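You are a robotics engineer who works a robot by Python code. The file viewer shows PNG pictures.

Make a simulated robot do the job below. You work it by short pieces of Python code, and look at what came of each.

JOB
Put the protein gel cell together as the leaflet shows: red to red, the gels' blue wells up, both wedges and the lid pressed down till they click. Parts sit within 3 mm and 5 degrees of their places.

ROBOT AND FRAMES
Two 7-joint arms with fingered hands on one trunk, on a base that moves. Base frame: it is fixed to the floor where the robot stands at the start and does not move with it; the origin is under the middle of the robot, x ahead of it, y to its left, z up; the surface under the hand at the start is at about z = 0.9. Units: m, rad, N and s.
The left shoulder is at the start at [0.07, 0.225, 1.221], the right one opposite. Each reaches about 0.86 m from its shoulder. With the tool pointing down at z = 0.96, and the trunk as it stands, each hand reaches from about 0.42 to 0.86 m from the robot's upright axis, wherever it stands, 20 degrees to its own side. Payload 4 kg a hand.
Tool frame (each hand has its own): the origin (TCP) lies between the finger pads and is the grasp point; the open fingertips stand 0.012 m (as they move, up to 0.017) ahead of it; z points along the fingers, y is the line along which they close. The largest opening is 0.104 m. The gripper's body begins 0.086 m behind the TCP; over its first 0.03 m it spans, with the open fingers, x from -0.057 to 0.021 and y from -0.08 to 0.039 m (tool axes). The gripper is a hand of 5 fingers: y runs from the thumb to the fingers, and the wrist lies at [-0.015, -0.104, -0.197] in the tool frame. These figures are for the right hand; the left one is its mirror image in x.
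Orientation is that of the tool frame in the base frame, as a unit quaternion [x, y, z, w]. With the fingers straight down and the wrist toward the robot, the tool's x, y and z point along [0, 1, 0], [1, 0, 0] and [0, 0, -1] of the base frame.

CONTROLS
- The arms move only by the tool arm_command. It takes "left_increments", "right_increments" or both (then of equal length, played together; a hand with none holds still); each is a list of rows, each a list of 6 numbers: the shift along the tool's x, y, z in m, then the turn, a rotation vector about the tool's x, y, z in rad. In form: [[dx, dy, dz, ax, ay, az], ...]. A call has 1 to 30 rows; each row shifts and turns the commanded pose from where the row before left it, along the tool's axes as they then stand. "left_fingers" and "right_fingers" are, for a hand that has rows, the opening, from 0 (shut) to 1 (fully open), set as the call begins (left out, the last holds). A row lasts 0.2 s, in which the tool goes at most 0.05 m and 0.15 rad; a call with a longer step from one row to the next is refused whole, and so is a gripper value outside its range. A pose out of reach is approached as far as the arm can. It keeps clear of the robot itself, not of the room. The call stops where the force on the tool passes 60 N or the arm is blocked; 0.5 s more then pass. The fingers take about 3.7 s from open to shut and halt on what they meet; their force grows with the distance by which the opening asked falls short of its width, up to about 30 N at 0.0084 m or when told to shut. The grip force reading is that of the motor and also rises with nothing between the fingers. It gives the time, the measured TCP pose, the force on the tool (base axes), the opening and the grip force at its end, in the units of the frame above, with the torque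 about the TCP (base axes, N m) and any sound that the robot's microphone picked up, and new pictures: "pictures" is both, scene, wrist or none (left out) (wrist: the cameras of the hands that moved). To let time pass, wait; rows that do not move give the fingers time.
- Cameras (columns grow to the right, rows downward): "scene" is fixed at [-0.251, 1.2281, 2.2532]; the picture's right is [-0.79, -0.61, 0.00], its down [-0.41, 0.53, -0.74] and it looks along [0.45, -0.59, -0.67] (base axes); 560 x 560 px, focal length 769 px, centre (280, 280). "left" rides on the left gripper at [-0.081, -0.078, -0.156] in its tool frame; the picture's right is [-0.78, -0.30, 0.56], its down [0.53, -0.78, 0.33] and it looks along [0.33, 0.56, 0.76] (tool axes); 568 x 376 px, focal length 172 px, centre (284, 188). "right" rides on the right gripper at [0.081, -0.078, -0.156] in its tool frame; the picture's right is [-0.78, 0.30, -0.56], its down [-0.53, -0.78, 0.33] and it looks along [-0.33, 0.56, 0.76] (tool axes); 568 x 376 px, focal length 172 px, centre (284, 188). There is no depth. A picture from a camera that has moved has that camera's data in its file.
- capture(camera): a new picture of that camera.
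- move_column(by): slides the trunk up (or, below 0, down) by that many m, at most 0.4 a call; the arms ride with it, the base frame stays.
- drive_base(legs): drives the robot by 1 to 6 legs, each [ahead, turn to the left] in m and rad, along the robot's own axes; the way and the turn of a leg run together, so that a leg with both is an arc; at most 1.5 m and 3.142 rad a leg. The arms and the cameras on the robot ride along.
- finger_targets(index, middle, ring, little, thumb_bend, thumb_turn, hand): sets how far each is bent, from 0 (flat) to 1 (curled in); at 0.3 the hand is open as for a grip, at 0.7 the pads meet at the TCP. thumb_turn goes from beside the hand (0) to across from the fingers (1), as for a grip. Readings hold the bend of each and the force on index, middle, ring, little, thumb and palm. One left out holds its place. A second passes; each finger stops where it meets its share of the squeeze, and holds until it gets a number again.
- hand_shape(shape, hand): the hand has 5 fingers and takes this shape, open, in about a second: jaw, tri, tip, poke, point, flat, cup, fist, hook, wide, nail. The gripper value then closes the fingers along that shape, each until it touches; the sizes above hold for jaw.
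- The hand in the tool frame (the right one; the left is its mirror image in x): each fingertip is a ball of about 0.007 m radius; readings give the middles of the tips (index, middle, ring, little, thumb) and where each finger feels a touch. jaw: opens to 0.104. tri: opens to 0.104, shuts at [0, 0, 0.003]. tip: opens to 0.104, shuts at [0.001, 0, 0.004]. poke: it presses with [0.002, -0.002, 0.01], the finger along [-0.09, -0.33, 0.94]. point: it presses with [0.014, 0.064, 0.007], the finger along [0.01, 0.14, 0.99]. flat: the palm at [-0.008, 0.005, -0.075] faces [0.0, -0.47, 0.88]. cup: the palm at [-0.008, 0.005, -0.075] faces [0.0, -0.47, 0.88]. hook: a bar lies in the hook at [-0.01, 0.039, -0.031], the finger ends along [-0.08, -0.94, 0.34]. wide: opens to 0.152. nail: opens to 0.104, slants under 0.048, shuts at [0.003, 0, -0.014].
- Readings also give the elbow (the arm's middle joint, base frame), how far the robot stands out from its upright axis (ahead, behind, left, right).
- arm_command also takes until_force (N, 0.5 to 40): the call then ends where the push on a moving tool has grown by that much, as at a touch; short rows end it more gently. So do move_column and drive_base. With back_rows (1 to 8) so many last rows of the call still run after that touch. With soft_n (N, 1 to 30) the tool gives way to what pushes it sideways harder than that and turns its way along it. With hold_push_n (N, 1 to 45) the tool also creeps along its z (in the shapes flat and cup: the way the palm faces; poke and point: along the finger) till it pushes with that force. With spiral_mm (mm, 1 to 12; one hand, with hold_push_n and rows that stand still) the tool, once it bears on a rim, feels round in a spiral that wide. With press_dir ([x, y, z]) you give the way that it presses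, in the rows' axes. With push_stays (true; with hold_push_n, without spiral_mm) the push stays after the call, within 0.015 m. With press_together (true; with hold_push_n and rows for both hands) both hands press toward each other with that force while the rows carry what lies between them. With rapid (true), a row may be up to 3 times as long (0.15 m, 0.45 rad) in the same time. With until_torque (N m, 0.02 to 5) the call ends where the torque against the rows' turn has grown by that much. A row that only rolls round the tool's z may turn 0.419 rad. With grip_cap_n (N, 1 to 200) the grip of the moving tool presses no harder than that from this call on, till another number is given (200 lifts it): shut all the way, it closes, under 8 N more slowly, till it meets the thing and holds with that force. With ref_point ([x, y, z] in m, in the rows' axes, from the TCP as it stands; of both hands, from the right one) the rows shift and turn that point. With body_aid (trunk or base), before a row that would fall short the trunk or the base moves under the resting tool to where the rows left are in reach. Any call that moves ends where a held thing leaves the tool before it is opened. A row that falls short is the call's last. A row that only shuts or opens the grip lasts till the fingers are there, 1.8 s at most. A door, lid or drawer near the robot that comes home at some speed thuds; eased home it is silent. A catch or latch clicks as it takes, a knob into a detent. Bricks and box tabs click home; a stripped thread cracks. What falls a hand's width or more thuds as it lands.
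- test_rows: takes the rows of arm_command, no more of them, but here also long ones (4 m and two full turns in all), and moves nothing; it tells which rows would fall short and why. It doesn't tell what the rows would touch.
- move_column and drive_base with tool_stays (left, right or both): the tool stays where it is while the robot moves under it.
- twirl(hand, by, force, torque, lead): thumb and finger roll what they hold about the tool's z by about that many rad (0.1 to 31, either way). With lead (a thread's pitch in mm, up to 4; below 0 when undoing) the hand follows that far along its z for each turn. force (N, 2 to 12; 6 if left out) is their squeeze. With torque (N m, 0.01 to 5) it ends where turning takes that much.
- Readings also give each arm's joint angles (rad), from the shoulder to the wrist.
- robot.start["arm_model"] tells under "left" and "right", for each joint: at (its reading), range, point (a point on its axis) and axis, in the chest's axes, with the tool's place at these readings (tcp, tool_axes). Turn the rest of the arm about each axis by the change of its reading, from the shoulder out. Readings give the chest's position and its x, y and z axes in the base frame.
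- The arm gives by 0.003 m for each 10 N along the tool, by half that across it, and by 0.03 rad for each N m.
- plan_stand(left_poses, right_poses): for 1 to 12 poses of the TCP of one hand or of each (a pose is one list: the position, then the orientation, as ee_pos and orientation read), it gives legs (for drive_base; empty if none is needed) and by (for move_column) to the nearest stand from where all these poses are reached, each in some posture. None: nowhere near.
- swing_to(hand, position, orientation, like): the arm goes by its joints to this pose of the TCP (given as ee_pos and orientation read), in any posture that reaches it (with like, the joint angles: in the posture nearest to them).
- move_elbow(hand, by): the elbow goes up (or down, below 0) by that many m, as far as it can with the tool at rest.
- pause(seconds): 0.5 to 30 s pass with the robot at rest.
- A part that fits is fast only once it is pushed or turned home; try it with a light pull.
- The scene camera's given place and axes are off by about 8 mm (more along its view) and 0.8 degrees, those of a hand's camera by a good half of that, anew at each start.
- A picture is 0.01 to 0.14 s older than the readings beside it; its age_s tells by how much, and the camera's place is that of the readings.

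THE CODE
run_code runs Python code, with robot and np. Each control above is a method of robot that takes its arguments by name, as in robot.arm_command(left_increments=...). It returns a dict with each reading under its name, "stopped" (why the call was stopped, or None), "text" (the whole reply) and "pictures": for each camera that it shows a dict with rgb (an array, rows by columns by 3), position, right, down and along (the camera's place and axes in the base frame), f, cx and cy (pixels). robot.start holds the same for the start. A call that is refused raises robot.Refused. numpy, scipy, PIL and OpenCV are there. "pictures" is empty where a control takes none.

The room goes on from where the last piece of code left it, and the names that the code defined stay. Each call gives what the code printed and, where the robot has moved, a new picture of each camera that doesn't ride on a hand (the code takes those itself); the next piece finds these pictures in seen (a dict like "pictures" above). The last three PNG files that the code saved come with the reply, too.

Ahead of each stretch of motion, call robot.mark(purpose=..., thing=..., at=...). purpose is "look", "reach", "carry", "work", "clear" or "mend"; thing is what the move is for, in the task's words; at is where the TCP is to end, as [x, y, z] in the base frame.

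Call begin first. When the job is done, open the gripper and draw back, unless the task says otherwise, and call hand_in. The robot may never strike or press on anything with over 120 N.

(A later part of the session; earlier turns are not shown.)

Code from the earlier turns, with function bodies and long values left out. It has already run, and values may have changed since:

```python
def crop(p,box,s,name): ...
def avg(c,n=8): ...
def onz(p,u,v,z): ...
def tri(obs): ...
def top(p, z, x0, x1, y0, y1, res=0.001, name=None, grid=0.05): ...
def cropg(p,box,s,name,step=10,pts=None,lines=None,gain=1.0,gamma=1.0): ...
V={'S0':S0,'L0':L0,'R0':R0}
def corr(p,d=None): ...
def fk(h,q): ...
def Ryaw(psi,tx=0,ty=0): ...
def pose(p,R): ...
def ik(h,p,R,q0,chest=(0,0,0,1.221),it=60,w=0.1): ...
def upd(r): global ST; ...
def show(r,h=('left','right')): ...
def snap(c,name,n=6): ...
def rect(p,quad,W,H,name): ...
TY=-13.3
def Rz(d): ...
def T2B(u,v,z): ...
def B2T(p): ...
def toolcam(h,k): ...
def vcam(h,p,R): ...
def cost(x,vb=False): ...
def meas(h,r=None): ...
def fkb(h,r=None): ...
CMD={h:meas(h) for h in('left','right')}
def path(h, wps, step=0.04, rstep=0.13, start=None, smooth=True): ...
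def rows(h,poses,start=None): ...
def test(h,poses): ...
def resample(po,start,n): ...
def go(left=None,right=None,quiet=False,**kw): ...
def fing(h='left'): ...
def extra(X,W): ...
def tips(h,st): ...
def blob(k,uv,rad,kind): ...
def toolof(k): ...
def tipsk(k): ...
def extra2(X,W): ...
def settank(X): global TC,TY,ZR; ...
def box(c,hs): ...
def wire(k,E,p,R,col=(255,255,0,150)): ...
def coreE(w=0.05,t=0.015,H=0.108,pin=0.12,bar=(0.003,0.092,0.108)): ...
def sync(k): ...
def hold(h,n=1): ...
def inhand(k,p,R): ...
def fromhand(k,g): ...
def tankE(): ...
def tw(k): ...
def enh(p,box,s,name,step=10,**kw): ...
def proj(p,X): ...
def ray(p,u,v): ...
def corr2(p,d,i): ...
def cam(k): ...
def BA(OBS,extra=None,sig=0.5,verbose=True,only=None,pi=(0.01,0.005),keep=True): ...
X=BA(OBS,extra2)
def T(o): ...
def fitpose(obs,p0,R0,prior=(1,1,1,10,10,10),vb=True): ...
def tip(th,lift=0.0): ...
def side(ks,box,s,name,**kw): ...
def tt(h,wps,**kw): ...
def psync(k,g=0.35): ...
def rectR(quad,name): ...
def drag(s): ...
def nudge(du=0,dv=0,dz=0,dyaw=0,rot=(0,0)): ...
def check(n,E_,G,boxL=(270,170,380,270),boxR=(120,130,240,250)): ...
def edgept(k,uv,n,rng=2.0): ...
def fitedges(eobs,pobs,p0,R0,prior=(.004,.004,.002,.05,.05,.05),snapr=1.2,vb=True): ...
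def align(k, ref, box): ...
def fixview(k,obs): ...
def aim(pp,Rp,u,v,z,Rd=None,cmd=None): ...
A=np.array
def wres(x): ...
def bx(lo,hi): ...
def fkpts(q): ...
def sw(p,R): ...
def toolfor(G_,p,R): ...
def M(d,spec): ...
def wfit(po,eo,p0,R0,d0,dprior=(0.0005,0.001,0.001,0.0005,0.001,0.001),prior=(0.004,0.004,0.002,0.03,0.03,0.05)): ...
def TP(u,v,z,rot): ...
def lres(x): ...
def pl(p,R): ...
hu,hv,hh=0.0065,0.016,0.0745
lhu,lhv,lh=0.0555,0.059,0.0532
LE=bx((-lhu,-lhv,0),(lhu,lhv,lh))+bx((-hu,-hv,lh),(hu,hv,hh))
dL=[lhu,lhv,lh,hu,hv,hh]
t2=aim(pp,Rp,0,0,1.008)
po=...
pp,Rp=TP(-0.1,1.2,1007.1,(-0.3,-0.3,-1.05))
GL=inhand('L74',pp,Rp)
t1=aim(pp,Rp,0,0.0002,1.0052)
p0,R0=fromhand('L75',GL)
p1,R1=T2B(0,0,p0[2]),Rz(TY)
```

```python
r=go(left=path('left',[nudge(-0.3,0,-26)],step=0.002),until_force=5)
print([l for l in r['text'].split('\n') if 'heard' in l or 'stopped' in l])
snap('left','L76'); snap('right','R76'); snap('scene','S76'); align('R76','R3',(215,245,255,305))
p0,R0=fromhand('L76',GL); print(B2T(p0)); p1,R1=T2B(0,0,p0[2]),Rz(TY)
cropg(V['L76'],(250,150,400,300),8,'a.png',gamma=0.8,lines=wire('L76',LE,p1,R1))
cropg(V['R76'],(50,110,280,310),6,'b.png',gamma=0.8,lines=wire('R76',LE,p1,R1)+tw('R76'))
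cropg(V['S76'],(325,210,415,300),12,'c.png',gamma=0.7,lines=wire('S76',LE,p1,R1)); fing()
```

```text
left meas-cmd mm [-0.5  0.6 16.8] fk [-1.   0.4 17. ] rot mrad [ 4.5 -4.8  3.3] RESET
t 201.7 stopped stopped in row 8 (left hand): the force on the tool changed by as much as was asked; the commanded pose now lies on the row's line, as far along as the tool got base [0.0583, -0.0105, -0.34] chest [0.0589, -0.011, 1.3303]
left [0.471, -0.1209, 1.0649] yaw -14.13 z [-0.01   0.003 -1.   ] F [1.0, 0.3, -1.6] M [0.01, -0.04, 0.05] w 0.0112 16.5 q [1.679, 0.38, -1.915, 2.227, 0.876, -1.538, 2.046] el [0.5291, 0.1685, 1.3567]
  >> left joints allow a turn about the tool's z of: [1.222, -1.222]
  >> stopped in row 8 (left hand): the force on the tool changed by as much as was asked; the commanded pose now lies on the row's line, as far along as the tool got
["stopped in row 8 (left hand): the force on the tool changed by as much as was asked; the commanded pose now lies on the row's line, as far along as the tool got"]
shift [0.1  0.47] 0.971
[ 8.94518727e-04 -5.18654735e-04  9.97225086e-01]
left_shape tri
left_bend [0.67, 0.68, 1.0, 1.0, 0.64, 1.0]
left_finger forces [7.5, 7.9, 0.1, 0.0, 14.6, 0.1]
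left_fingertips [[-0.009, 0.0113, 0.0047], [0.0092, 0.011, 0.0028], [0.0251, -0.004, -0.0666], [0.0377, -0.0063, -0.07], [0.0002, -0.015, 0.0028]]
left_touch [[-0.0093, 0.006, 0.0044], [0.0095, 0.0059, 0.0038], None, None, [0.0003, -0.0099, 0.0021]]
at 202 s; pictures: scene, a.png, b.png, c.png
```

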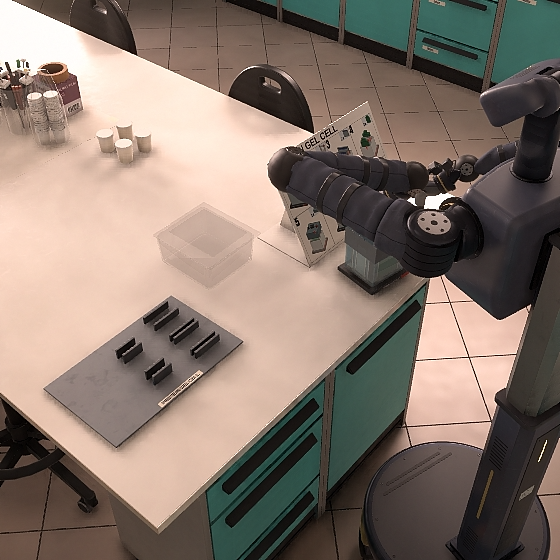

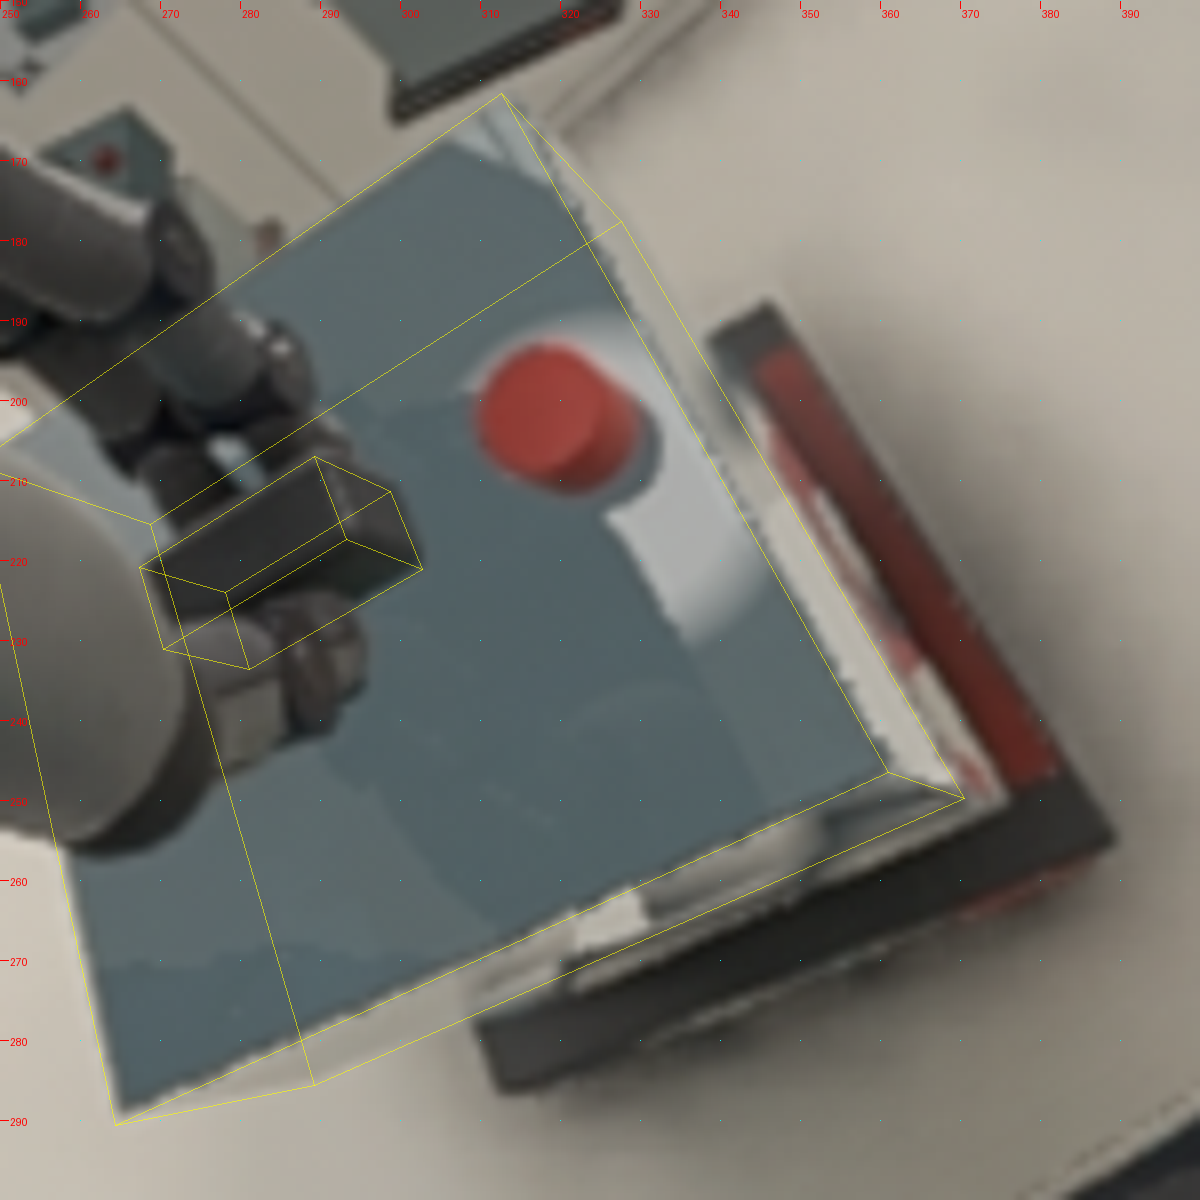

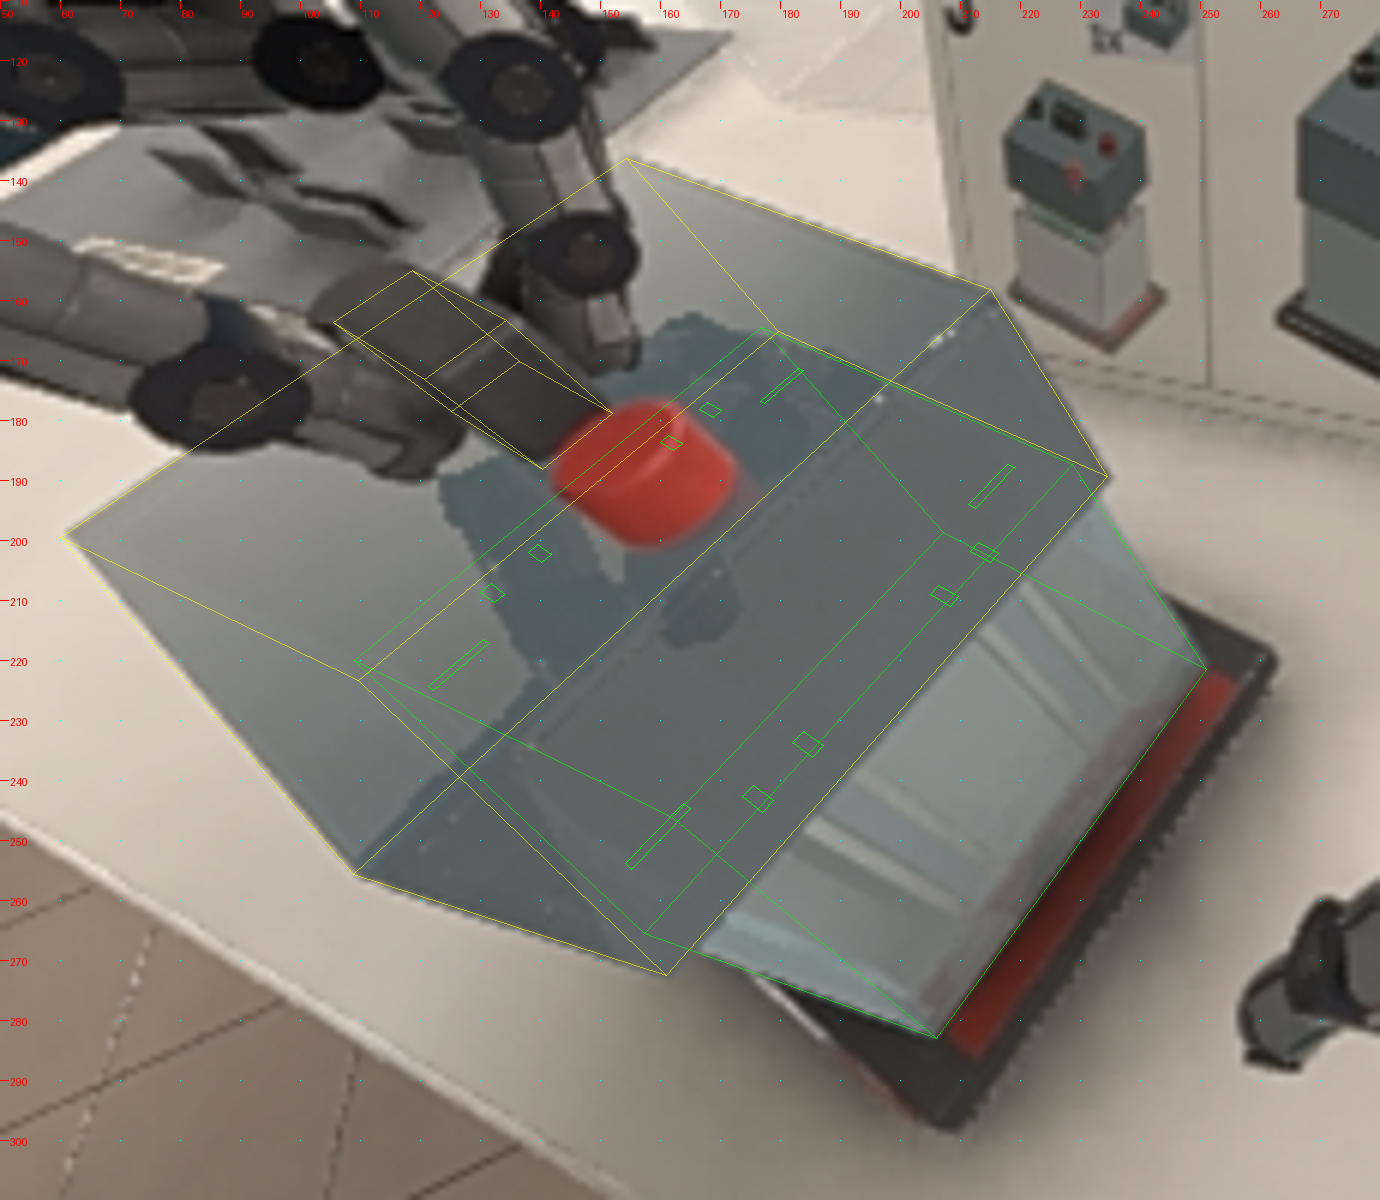

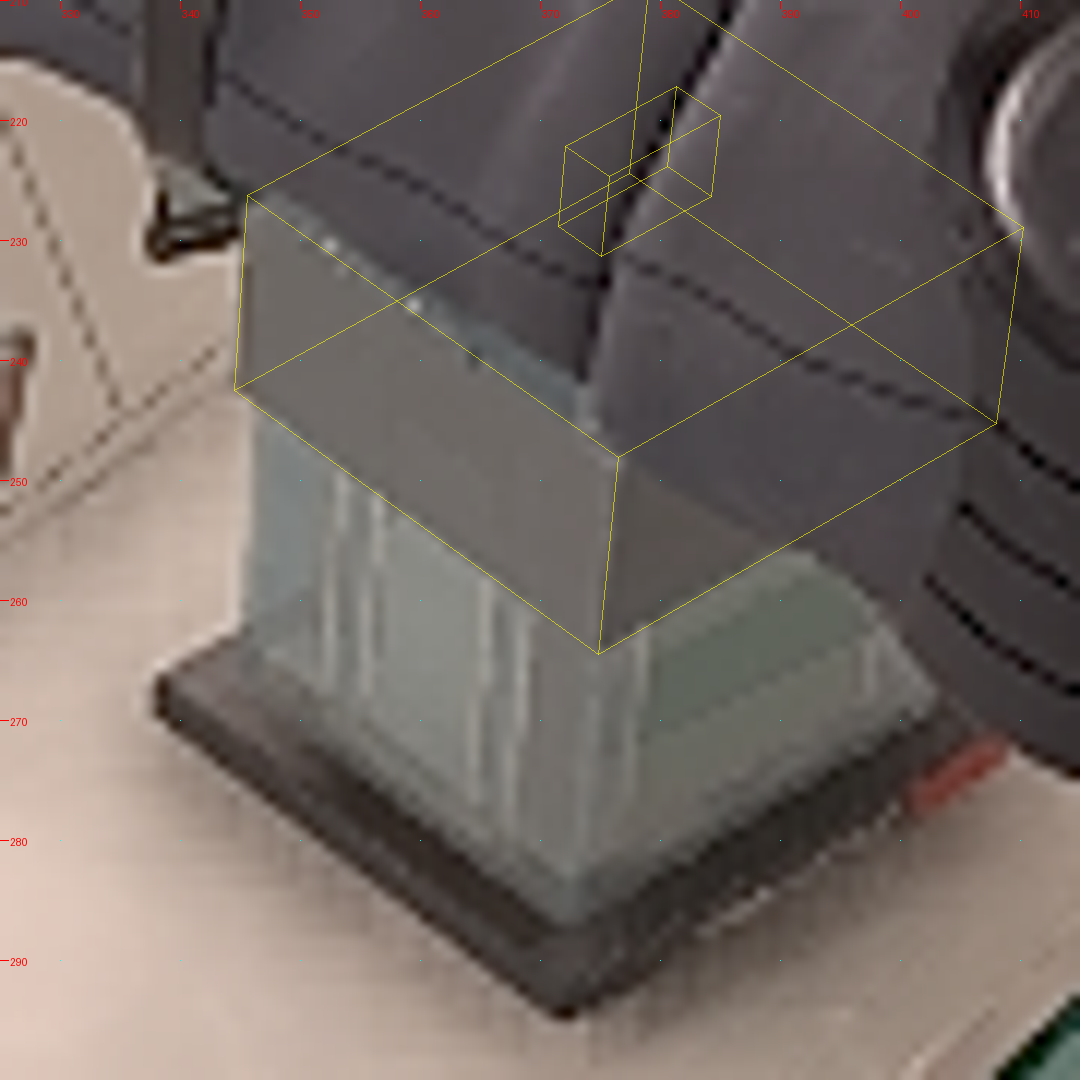

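```python
robot.mark(purpose='work',thing='lid',at=list(map(float,T2B(0.001,0,1.058))))
r=go(left=path('left',[nudge(0,0,-15)],step=0.0015),until_force=18)
print([l for l in r['text'].split('\n') if 'heard' in l or 'stopped' in l])
snap('left','L77'); snap('right','R77'); snap('scene','S77'); align('R77','R3',(215,245,255,305))
p0,R0=fromhand('L77',GL); print(B2T(p0)); p1,R1=T2B(0,0,0.994),Rz(TY)
cropg(V['R77'],(50,110,280,310),6,'b.png',gamma=0.8,lines=wire('R77',LE,p1,R1))
cropg(V['S77'],(325,210,415,300),12,'c.png',gamma=0.7,lines=wire('S77',LE,p1,R1)); fing()
```

```text
left meas-cmd mm [ 0.7  0.9 13.1] fk [-0.2 -0.7 13.7] rot mrad [-3.1 -2.5  2.8] RESET
t 204.0 stopped stopped in row 9 (left hand): the force on the tool changed by as much as was asked; the commanded pose now lies on the row's line, as far along as the tool got base [0.0583, -0.0105, -0.34] chest [0.0586, -0.0106, 1.3302]
left [0.4717, -0.12, 1.063] yaw -13.97 z [-0.007 -0.001 -1.   ] F [0.4, 0.5, 3.3] M [0.02, 0.01, 0.0] w 0.0116 15.8 q [1.67, 0.38, -1.913, 2.224, 0.867, -1.541, 2.046] el [0.5287, 0.174, 1.3549]
  >> left joints allow a turn about the tool's z of: [1.222, -1.222]
  >> heard: snap
  >> stopped in row 9 (left hand): the force on the tool changed by as much as was asked; the commanded pose now lies on the row's line, as far along as the tool got
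['heard: snap', "stopped in row 9 (left hand): the force on the tool changed by as much as was asked; the commanded pose now lies on the row's line, as far along as the tool got"]
shift [0.1 0.9] 0.993
[ 1.88673727e-03 -4.41799781e-04  9.95878104e-01]
left_shape tri
left_bend [0.67, 0.68, 1.0, 1.0, 0.64, 1.0]
left_finger forces [8.0, 7.8, 0.0, 0.1, 15.1, 0.1]
left_fingertips [[-0.009, 0.0113, 0.0047], [0.0092, 0.011, 0.0028], [0.0251, -0.004, -0.0666], [0.0377, -0.0063, -0.07], [-0.0003, -0.0146, 0.0026]]
left_touch [[-0.0096, 0.0057, 0.0041], [0.0088, 0.0058, 0.0034], None, None, [-0.0003, -0.0094, 0.0018]]
at 204 s; pictures: scene, b.png, c.png
```

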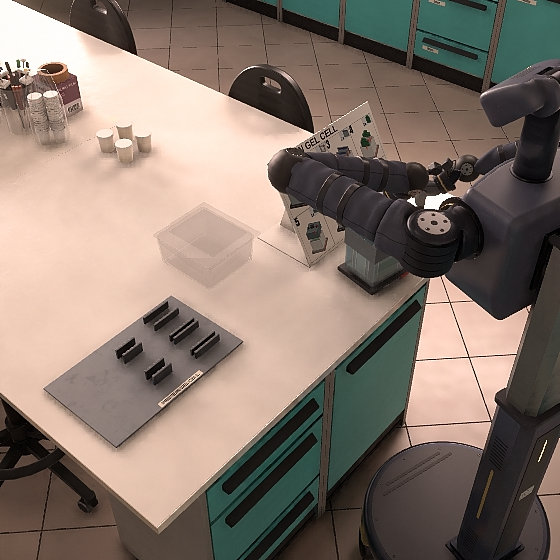

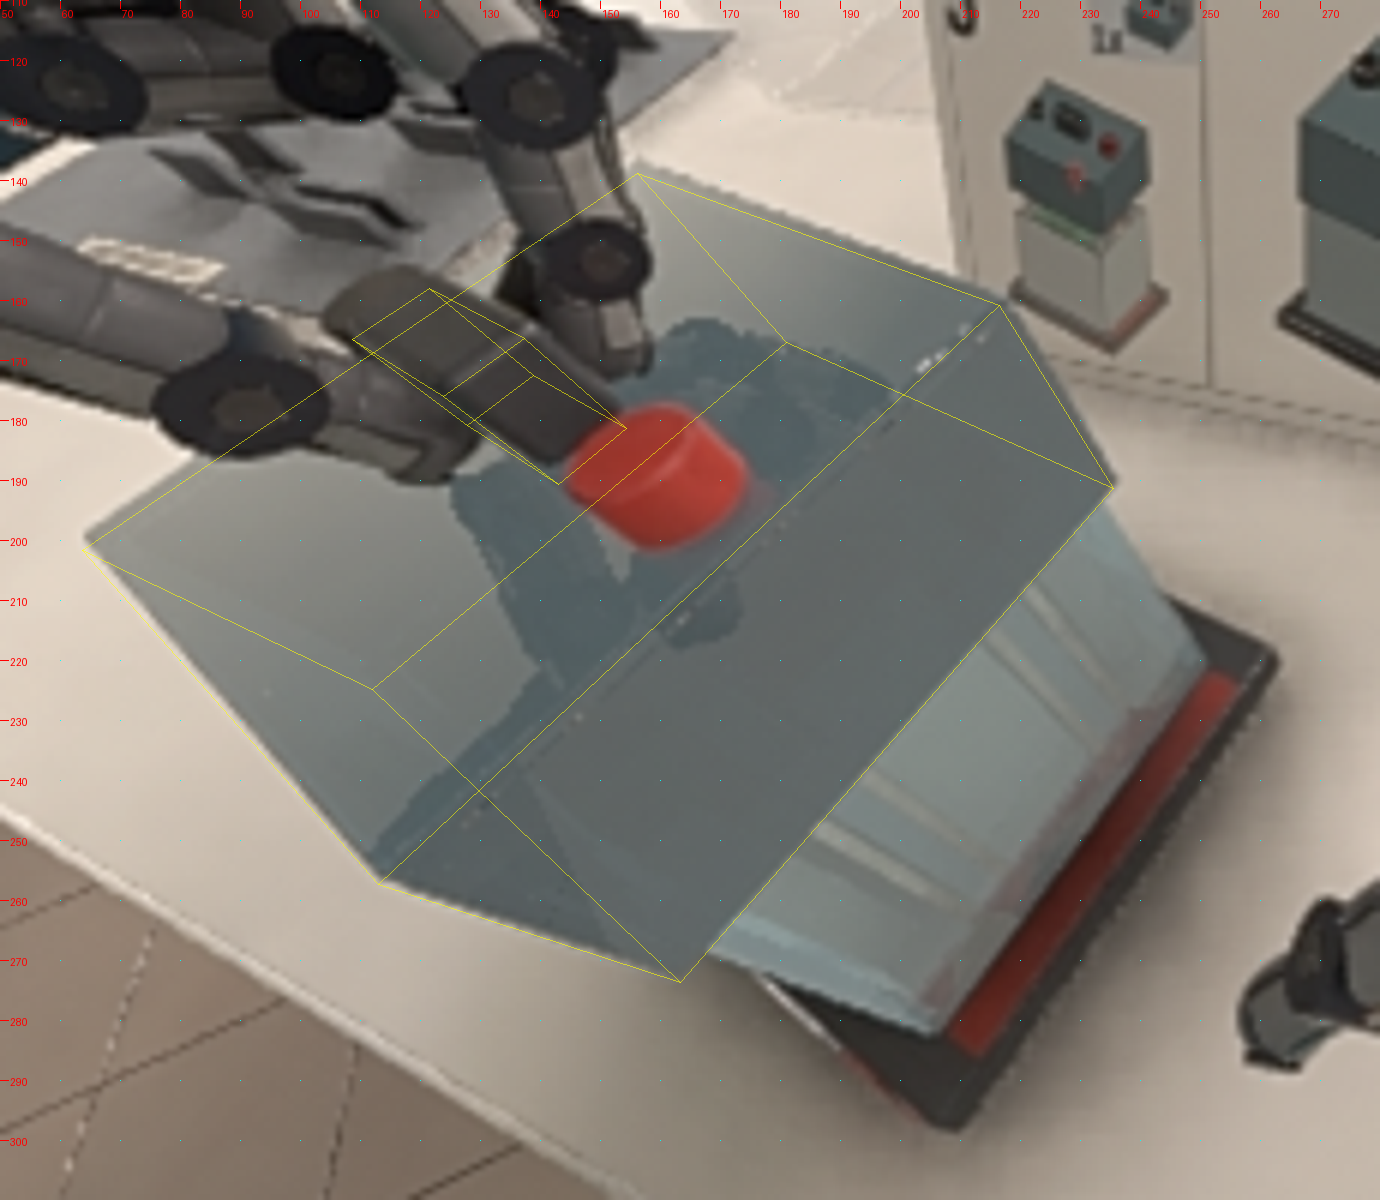

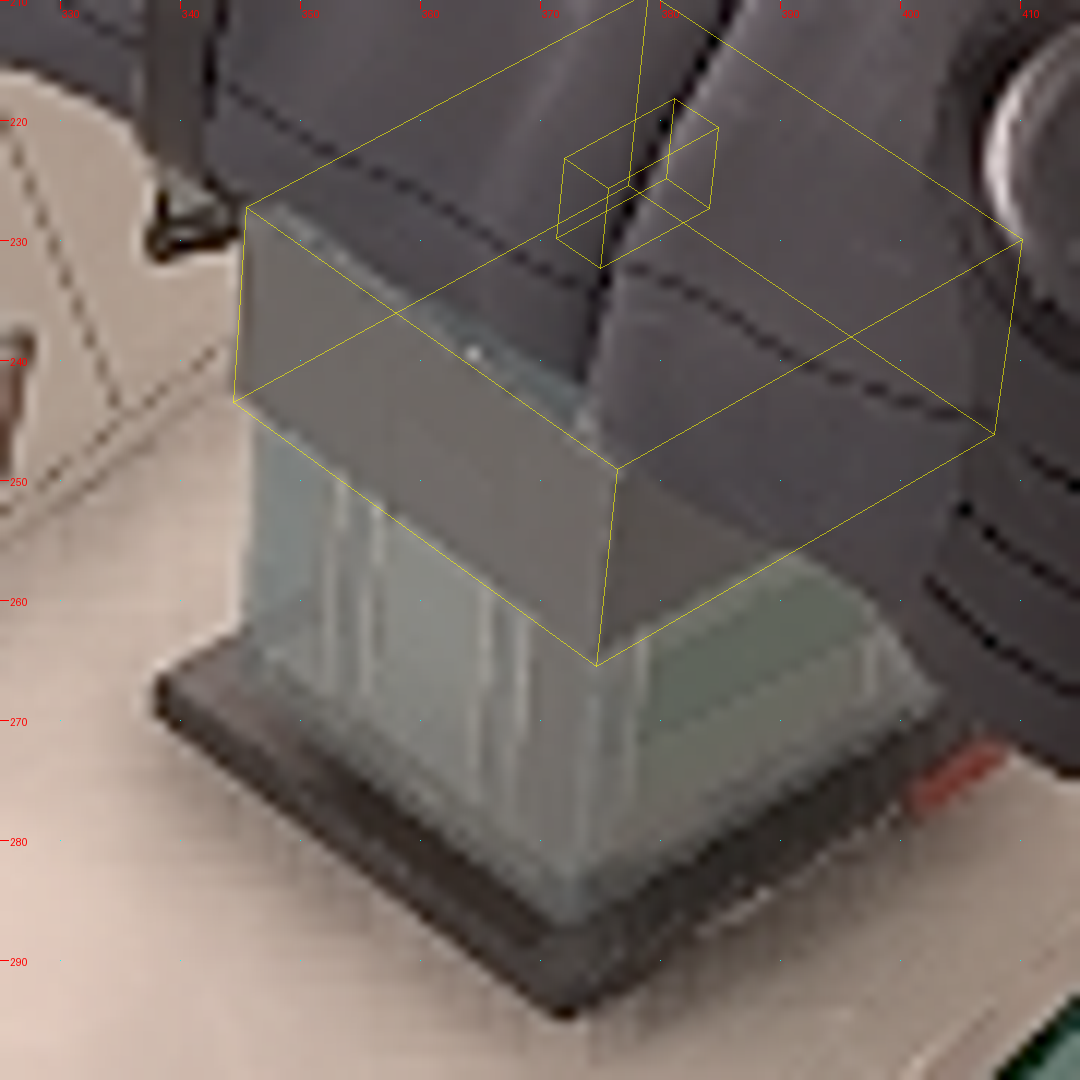

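```python
r=go(left=[nudge(0,0,0.8),nudge(0,0,1.6),nudge(0,0,2.2)]+[nudge(0,0,2.2)]*3)
print([l for l in r['text'].split('\n') if 'heard' in l or 'stopped' in l or 'mean' in l])
snap('right','R78'); align('R78','R3',(215,245,255,305))
cropg(V['R78'],(50,110,280,310),6,'b.png',gamma=0.8,lines=wire('R78',LE,p1,R1)); fing()
```

```text
left meas-cmd mm [-0.1  0.4 -1.9] fk [-0.3 -0.8 -1. ] rot mrad [ 2.8 -0.3 -1.6] 
t 205.2 stopped None base [0.0583, -0.0105, -0.34] chest [0.0593, -0.0115, 1.3303]
left [0.4716, -0.1196, 1.0633] yaw -14.06 z [-0.007  0.002 -1.   ] F [0.3, -1.4, -1.6] M [0.03, -0.04, -0.02] w 0.0113 16.4 q [1.672, 0.384, -1.913, 2.229, 0.867, -1.543, 2.046] el [0.5316, 0.1733, 1.3563]
  >> left joints allow a turn about the tool's z of: [1.222, -1.222]
['left_mean force: [0.98, -1.71, -1.58]', 'right_mean force: [0.19, -0.21, 0.01]']
shift [0.13 0.21] 0.987
left_shape tri
left_bend [0.67, 0.67, 1.0, 1.0, 0.64, 1.0]
left_finger forces [7.9, 7.4, 0.0, 0.0, 14.0, 0.0]
left_fingertips [[-0.009, 0.0113, 0.0047], [0.0092, 0.011, 0.0028], [0.0251, -0.004, -0.0666], [0.0377, -0.0063, -0.07], [0.0002, -0.0137, 0.0025]]
left_touch [[-0.0092, 0.0066, 0.0038], [0.0095, 0.0076, 0.0029], None, None, [-0.0003, -0.009, 0.0021]]
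at 205 s; pictures: scene, b.png
```

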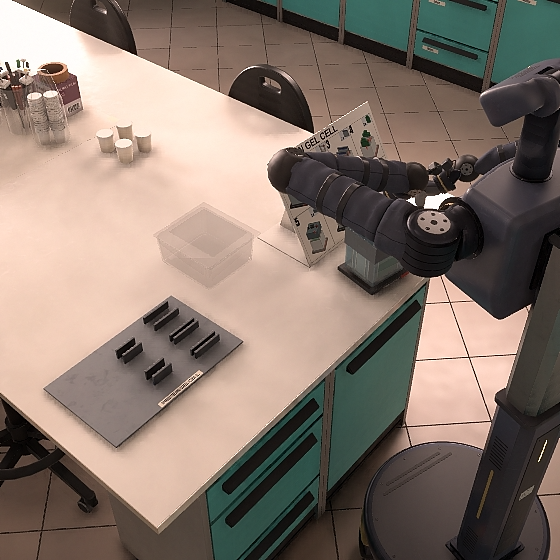

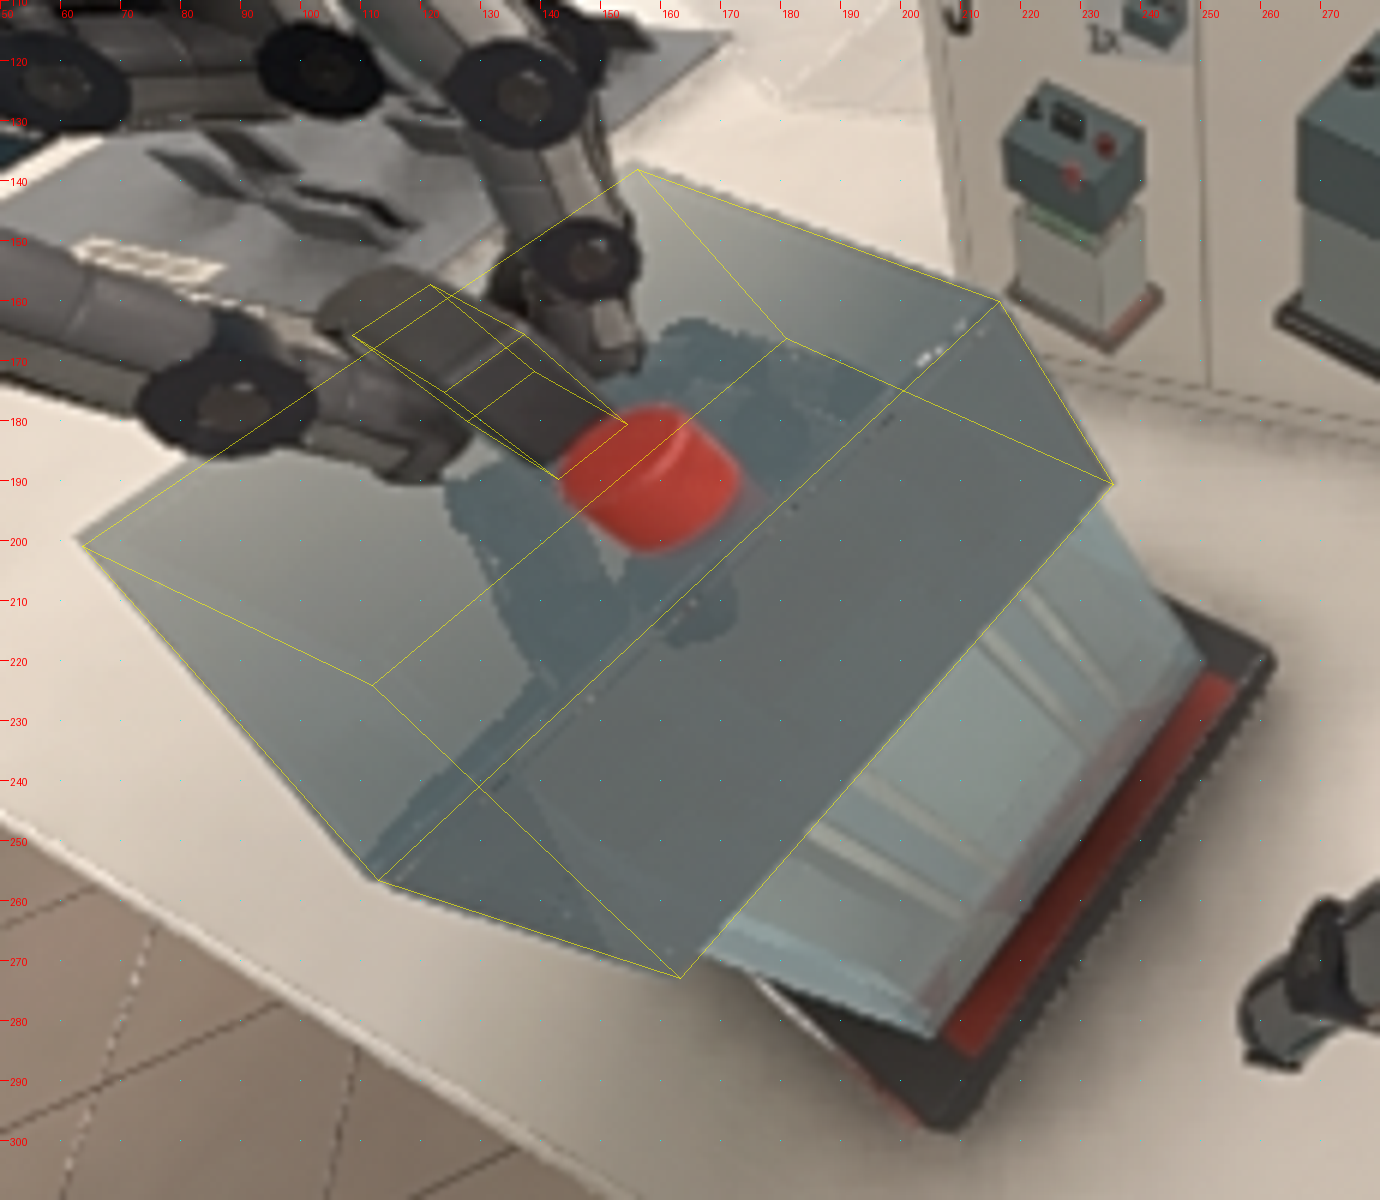

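```python
r=go(left=[nudge(0,0,0.8),nudge(0,0,1.5)]+[nudge(0,0,1.5)]*3)
print([l for l in r['text'].split('\n') if 'heard' in l or 'stopped' in l or 'mean' in l])
snap('right','R79'); align('R79','R3',(215,245,255,305))
cropg(V['R79'],(50,110,280,310),6,'b.png',gamma=0.8,lines=wire('R79',LE,p1,R1)); fing()
```

```text
left meas-cmd mm [-0.4  0.5 -2.5] fk [-0.4 -1.4 -2.1] rot mrad [ 2.8 -0.3 -1.6] 
t 206.5 stopped None base [0.0582, -0.0105, -0.34] chest [0.0593, -0.0112, 1.3303]
left [0.4713, -0.1195, 1.0642] yaw -14.06 z [-0.007  0.002 -1.   ] F [-1.9, -0.8, -4.8] M [0.02, -0.04, -0.01] w 0.0112 15.8 q [1.672, 0.382, -1.911, 2.227, 0.869, -1.543, 2.044] el [0.5316, 0.1733, 1.3563]
  >> left joints allow a turn about the tool's z of: [1.222, -1.222]
['left_mean force: [-0.51, -0.74, -5.17]', 'right_mean force: [0.0, 0.31, -0.16]']
shift [0.11 0.42] 0.977
left_shape tri
left_bend [0.67, 0.67, 1.0, 1.0, 0.64, 1.0]
left_finger forces [6.8, 6.6, 0.1, 0.0, 14.1, 0.1]
left_fingertips [[-0.009, 0.0113, 0.0047], [0.0092, 0.011, 0.0028], [0.0251, -0.004, -0.0666], [0.0377, -0.0063, -0.07], [0.0007, -0.0146, 0.0027]]
left_touch [[-0.0091, 0.0058, 0.0045], [0.0093, 0.006, 0.0029], None, None, [-0.0001, -0.0095, 0.0031]]
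at 207 s; pictures: scene, b.png
```

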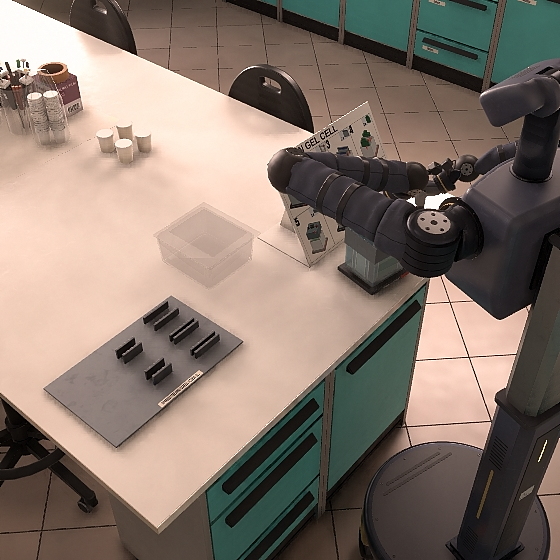

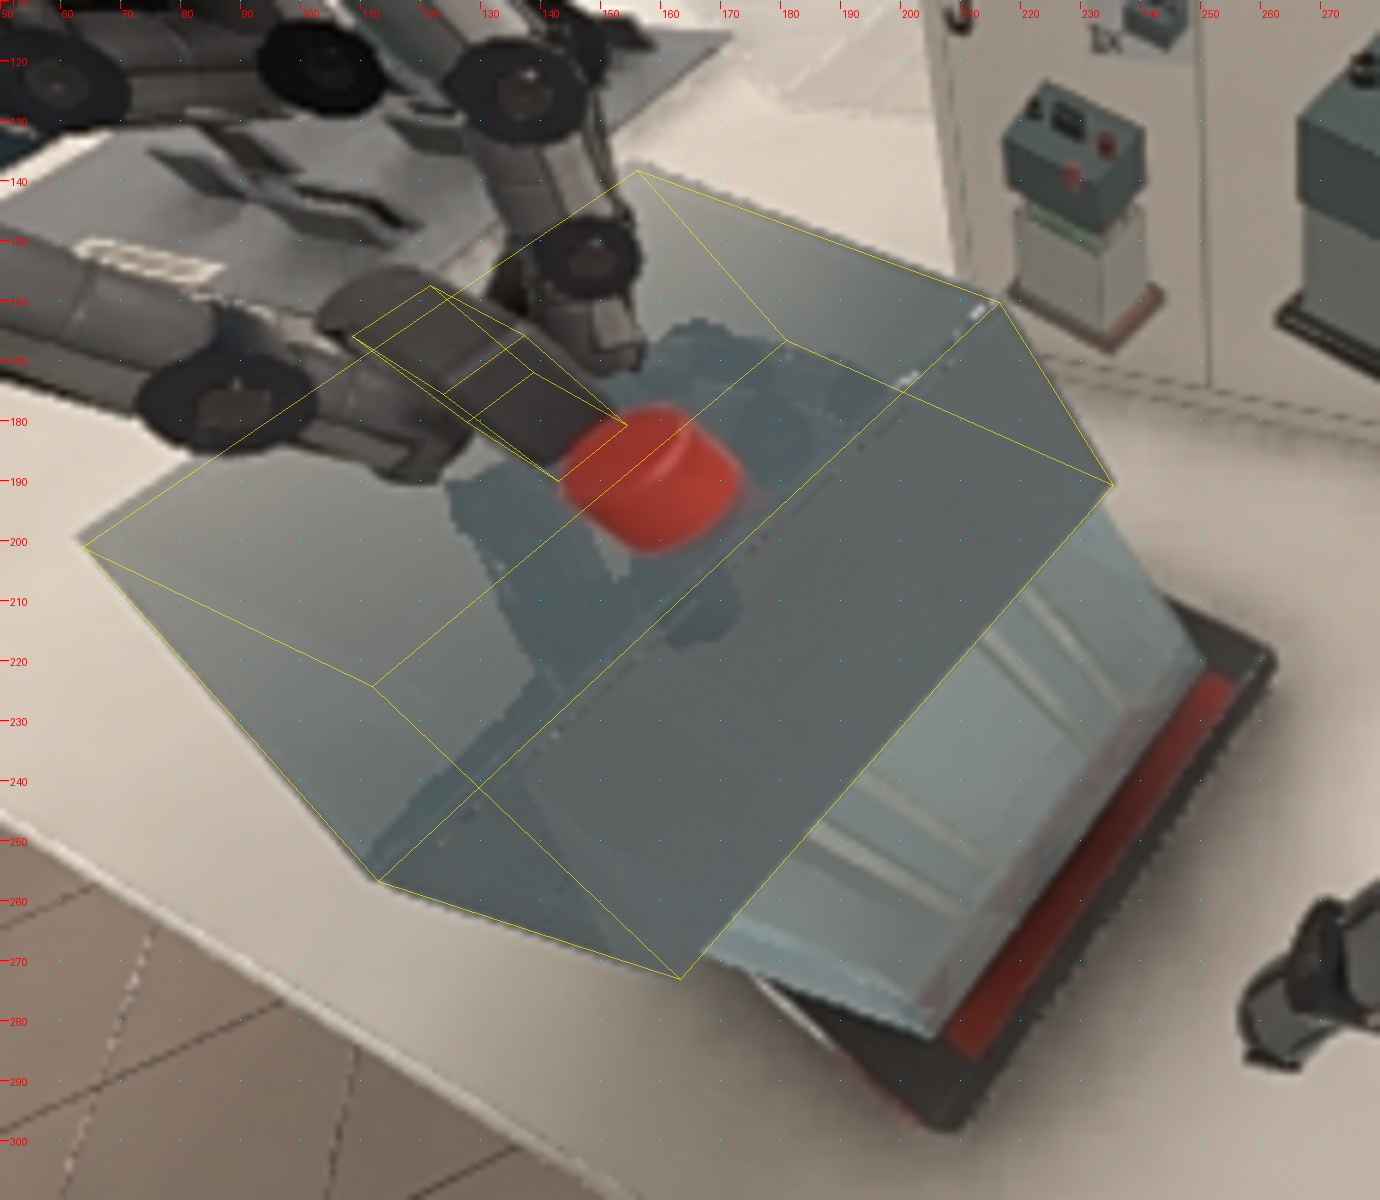

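```python
pr,Rr=CMD['right']
Lw=[nudge(0,0,45),(T2B(0.02,0.06,1.16),Ryaw(-8)),(A([0.57,0.13,1.18]),Ryaw(0))]
Rw=[(pr+A([-0.005,-0.05,0.03]),Rr),(pr+A([-0.03,-0.13,0.09]),Rr)]
print([round(sw(p,R),3) for p,R in Lw]); tt('left',Lw); tt('right',Rw)
PL=hold('left',4)+[nudge(0,0,8)]+path('left',Lw,step=0.03,start=nudge(0,0,8))
PR=path('right',Rw,step=0.015); PR=hold('right',max(0,len(PL)-len(PR)))+PR
PL=PL+[PL[-1]]*(len(PR)-len(PL)); print(len(PL),len(PR))
robot.mark(purpose='clear',thing='lid',at=[0.57,0.13,1.18])
r=go(left=PL,right=PR,left_fingers=1.0)
snap('left','L80'); snap('right','R80'); snap('scene','S80')
cropg(V['L80'],(200,0,568,376),3,'a.png',gamma=0.8,step=50)
cropg(V['R80'],(150,100,350,300),6,'b.png',gamma=0.8,step=50)
side(['S0','S80'],(0,0,560,560),1,'c.png')
```

```text
[np.float64(0.313), np.float64(0.296), np.float64(0.272)]
every row is in reach
every row is in reach
16 16
left meas-cmd mm [-0.4 -0.7 -0.1] fk [ 0.7 -1.  -0.5] rot mrad [-4.2  7.1 -5.7] 
right meas-cmd mm [ 0.3  2.7 -0.1] fk [ 1.5  1.5 -0. ] rot mrad [1.  1.3 0.8] 
t 212.4 stopped None base [0.0583, -0.0105, -0.34] chest [0.0589, -0.01, 1.3299]
left [0.5696, 0.1293, 1.1799] yaw -0.33 z [-0.007 -0.004 -1.   ] F [-0.3, -0.2, -0.1] M [0.0, 0.0, -0.03] w 0.0969 0.1 q [1.976, 1.337, -1.817, 2.388, 1.114, -1.484, 1.4] el [0.3918, 0.4476, 1.3624]
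right [0.454, -0.3885, 1.0703] yaw -0.26 z [ 0.003  0.705 -0.709] F [-0.2, 0.3, 0.3] M [0.0, 0.01, 0.06] w 0.104 0.0 q [0.463, 1.061, -0.529, 1.756, -1.318, 0.925, -3.011] el [0.0397, -0.5422, 1.1842]
  >> left joints allow a turn about the tool's z of: [4.189, -1.745]
  >> right joints allow a turn about the tool's z of: [6.283, 0.0]
at 220 s; pictures: scene, a.png, b.png, c.png
```

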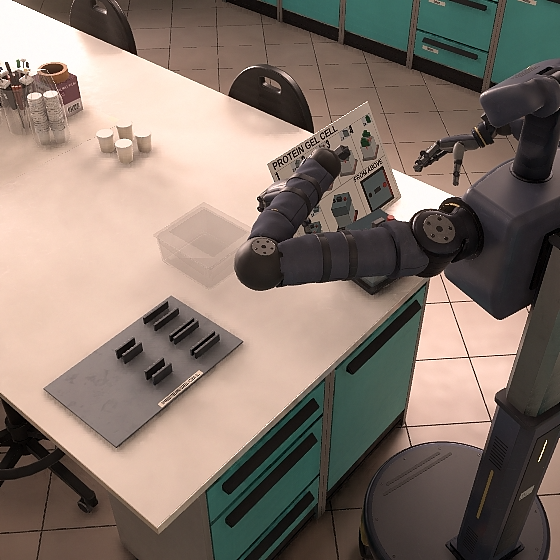

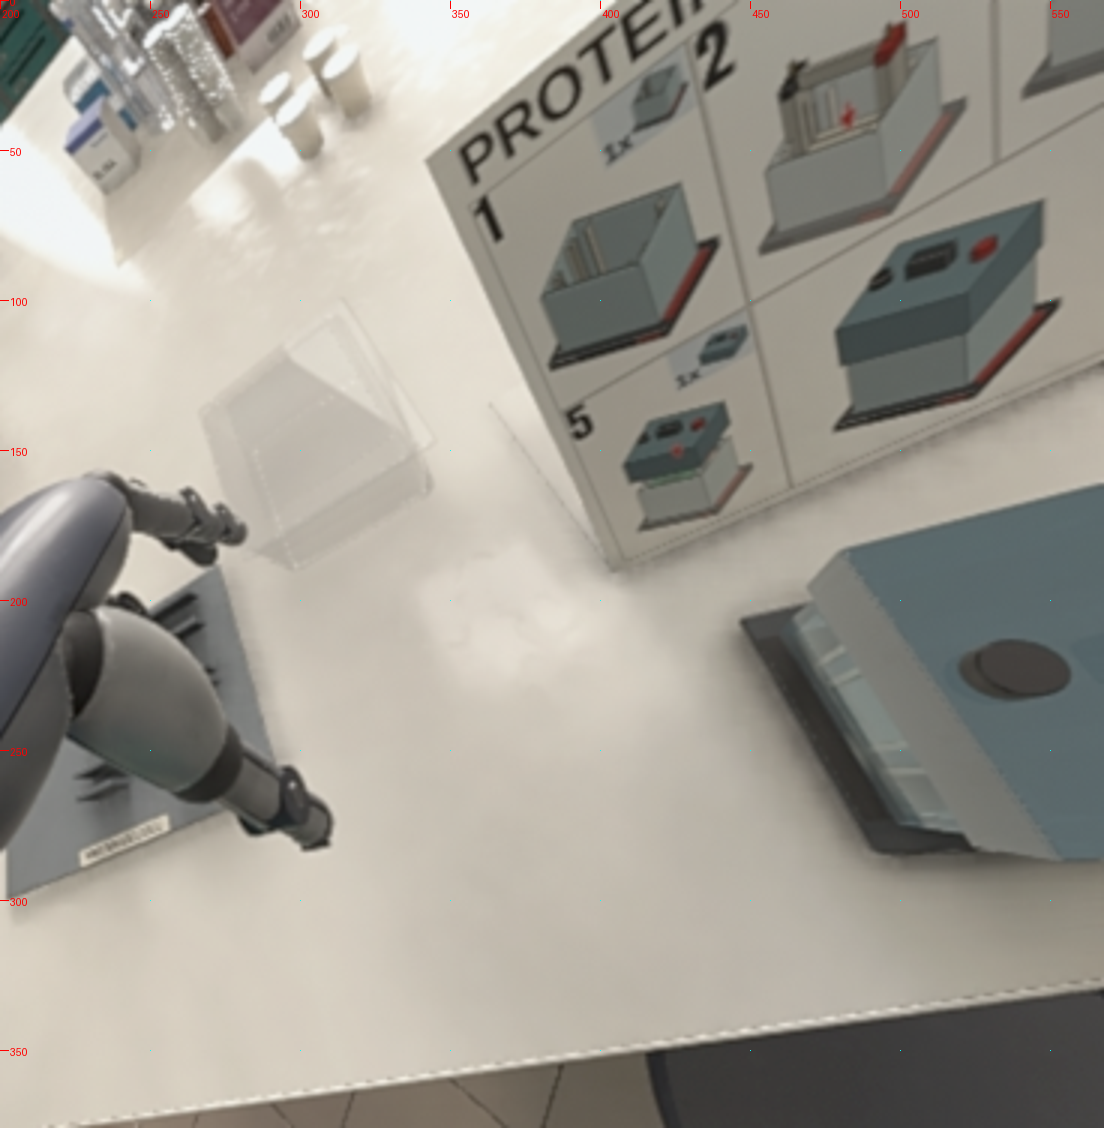

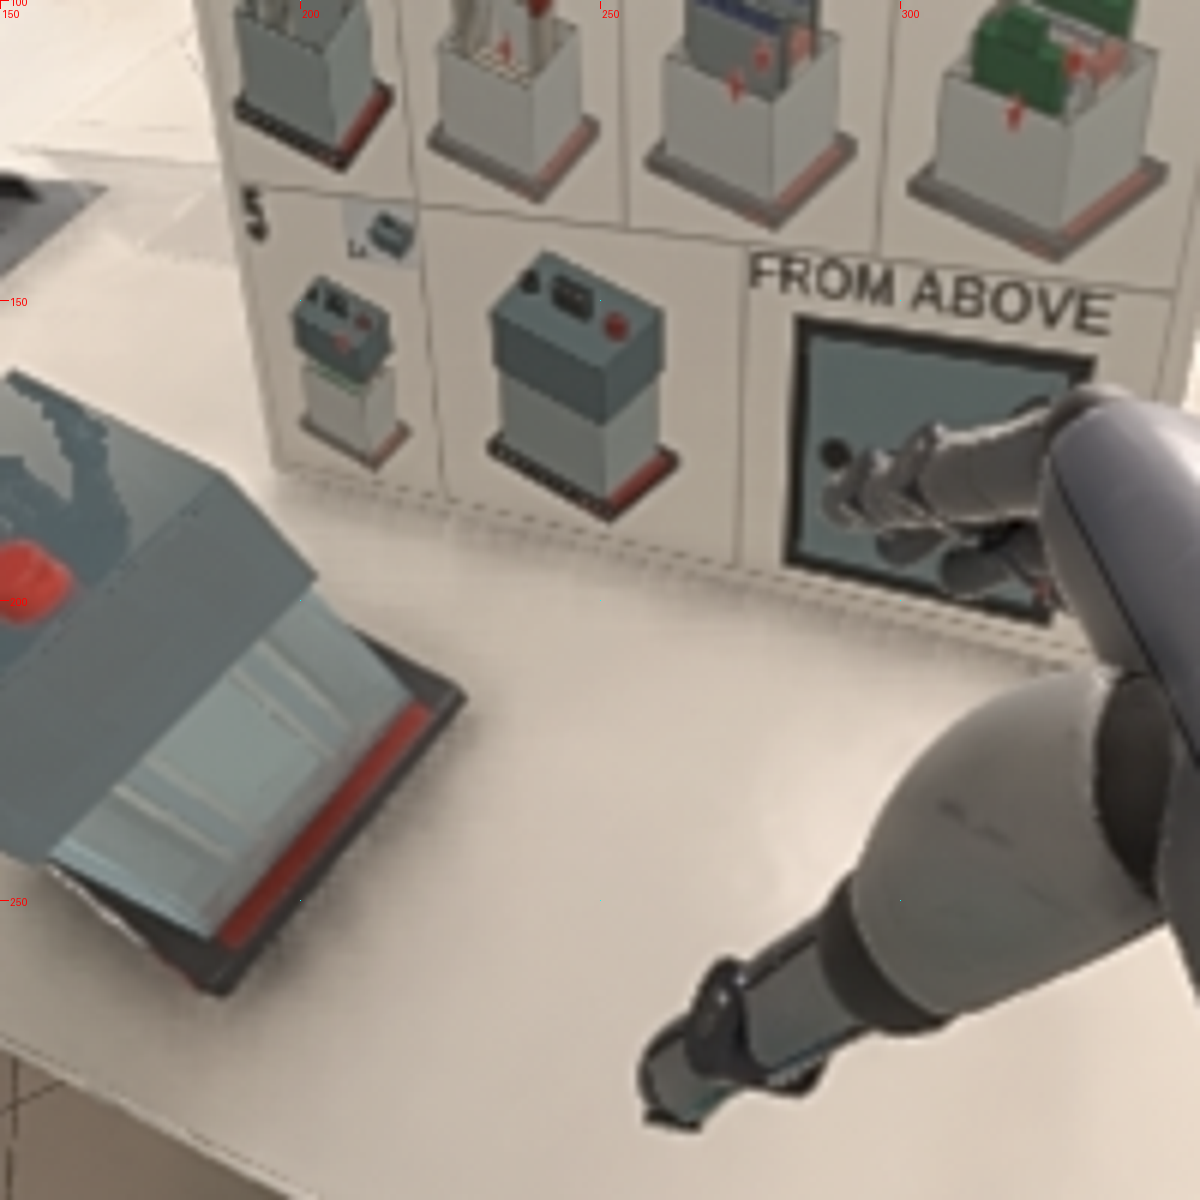

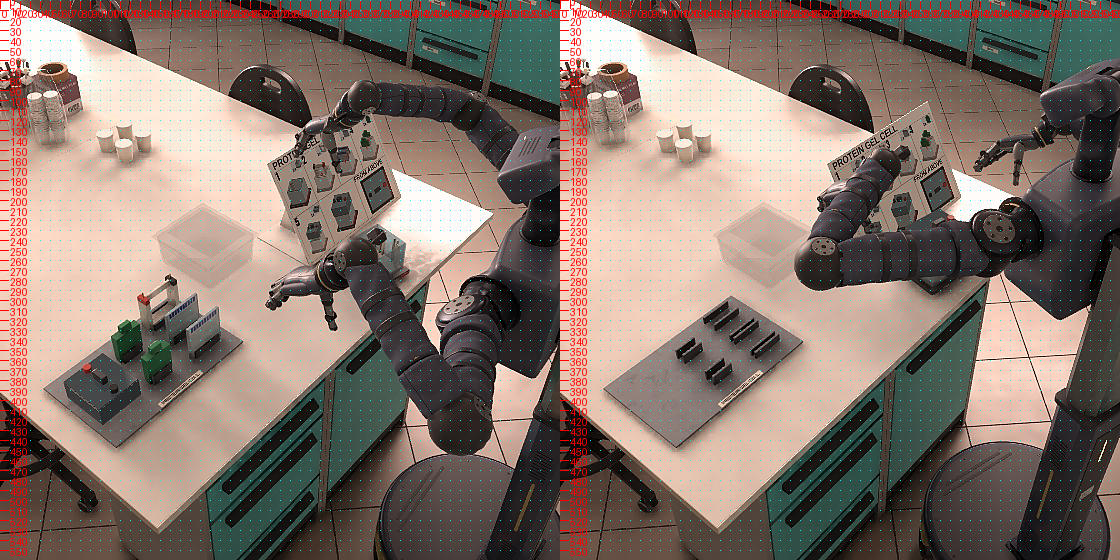

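```python
cropg(V['R80'],(80,140,240,280),7,'a.png',gamma=0.8,step=50,lines=wire('R80',LE,T2B(0,0,0.995),Rz(TY)))
side(['S0','S77'],(145,190,270,300),5,'b.png',step=50)
```

```text
at 220 s; pictures: a.png, b.png
```

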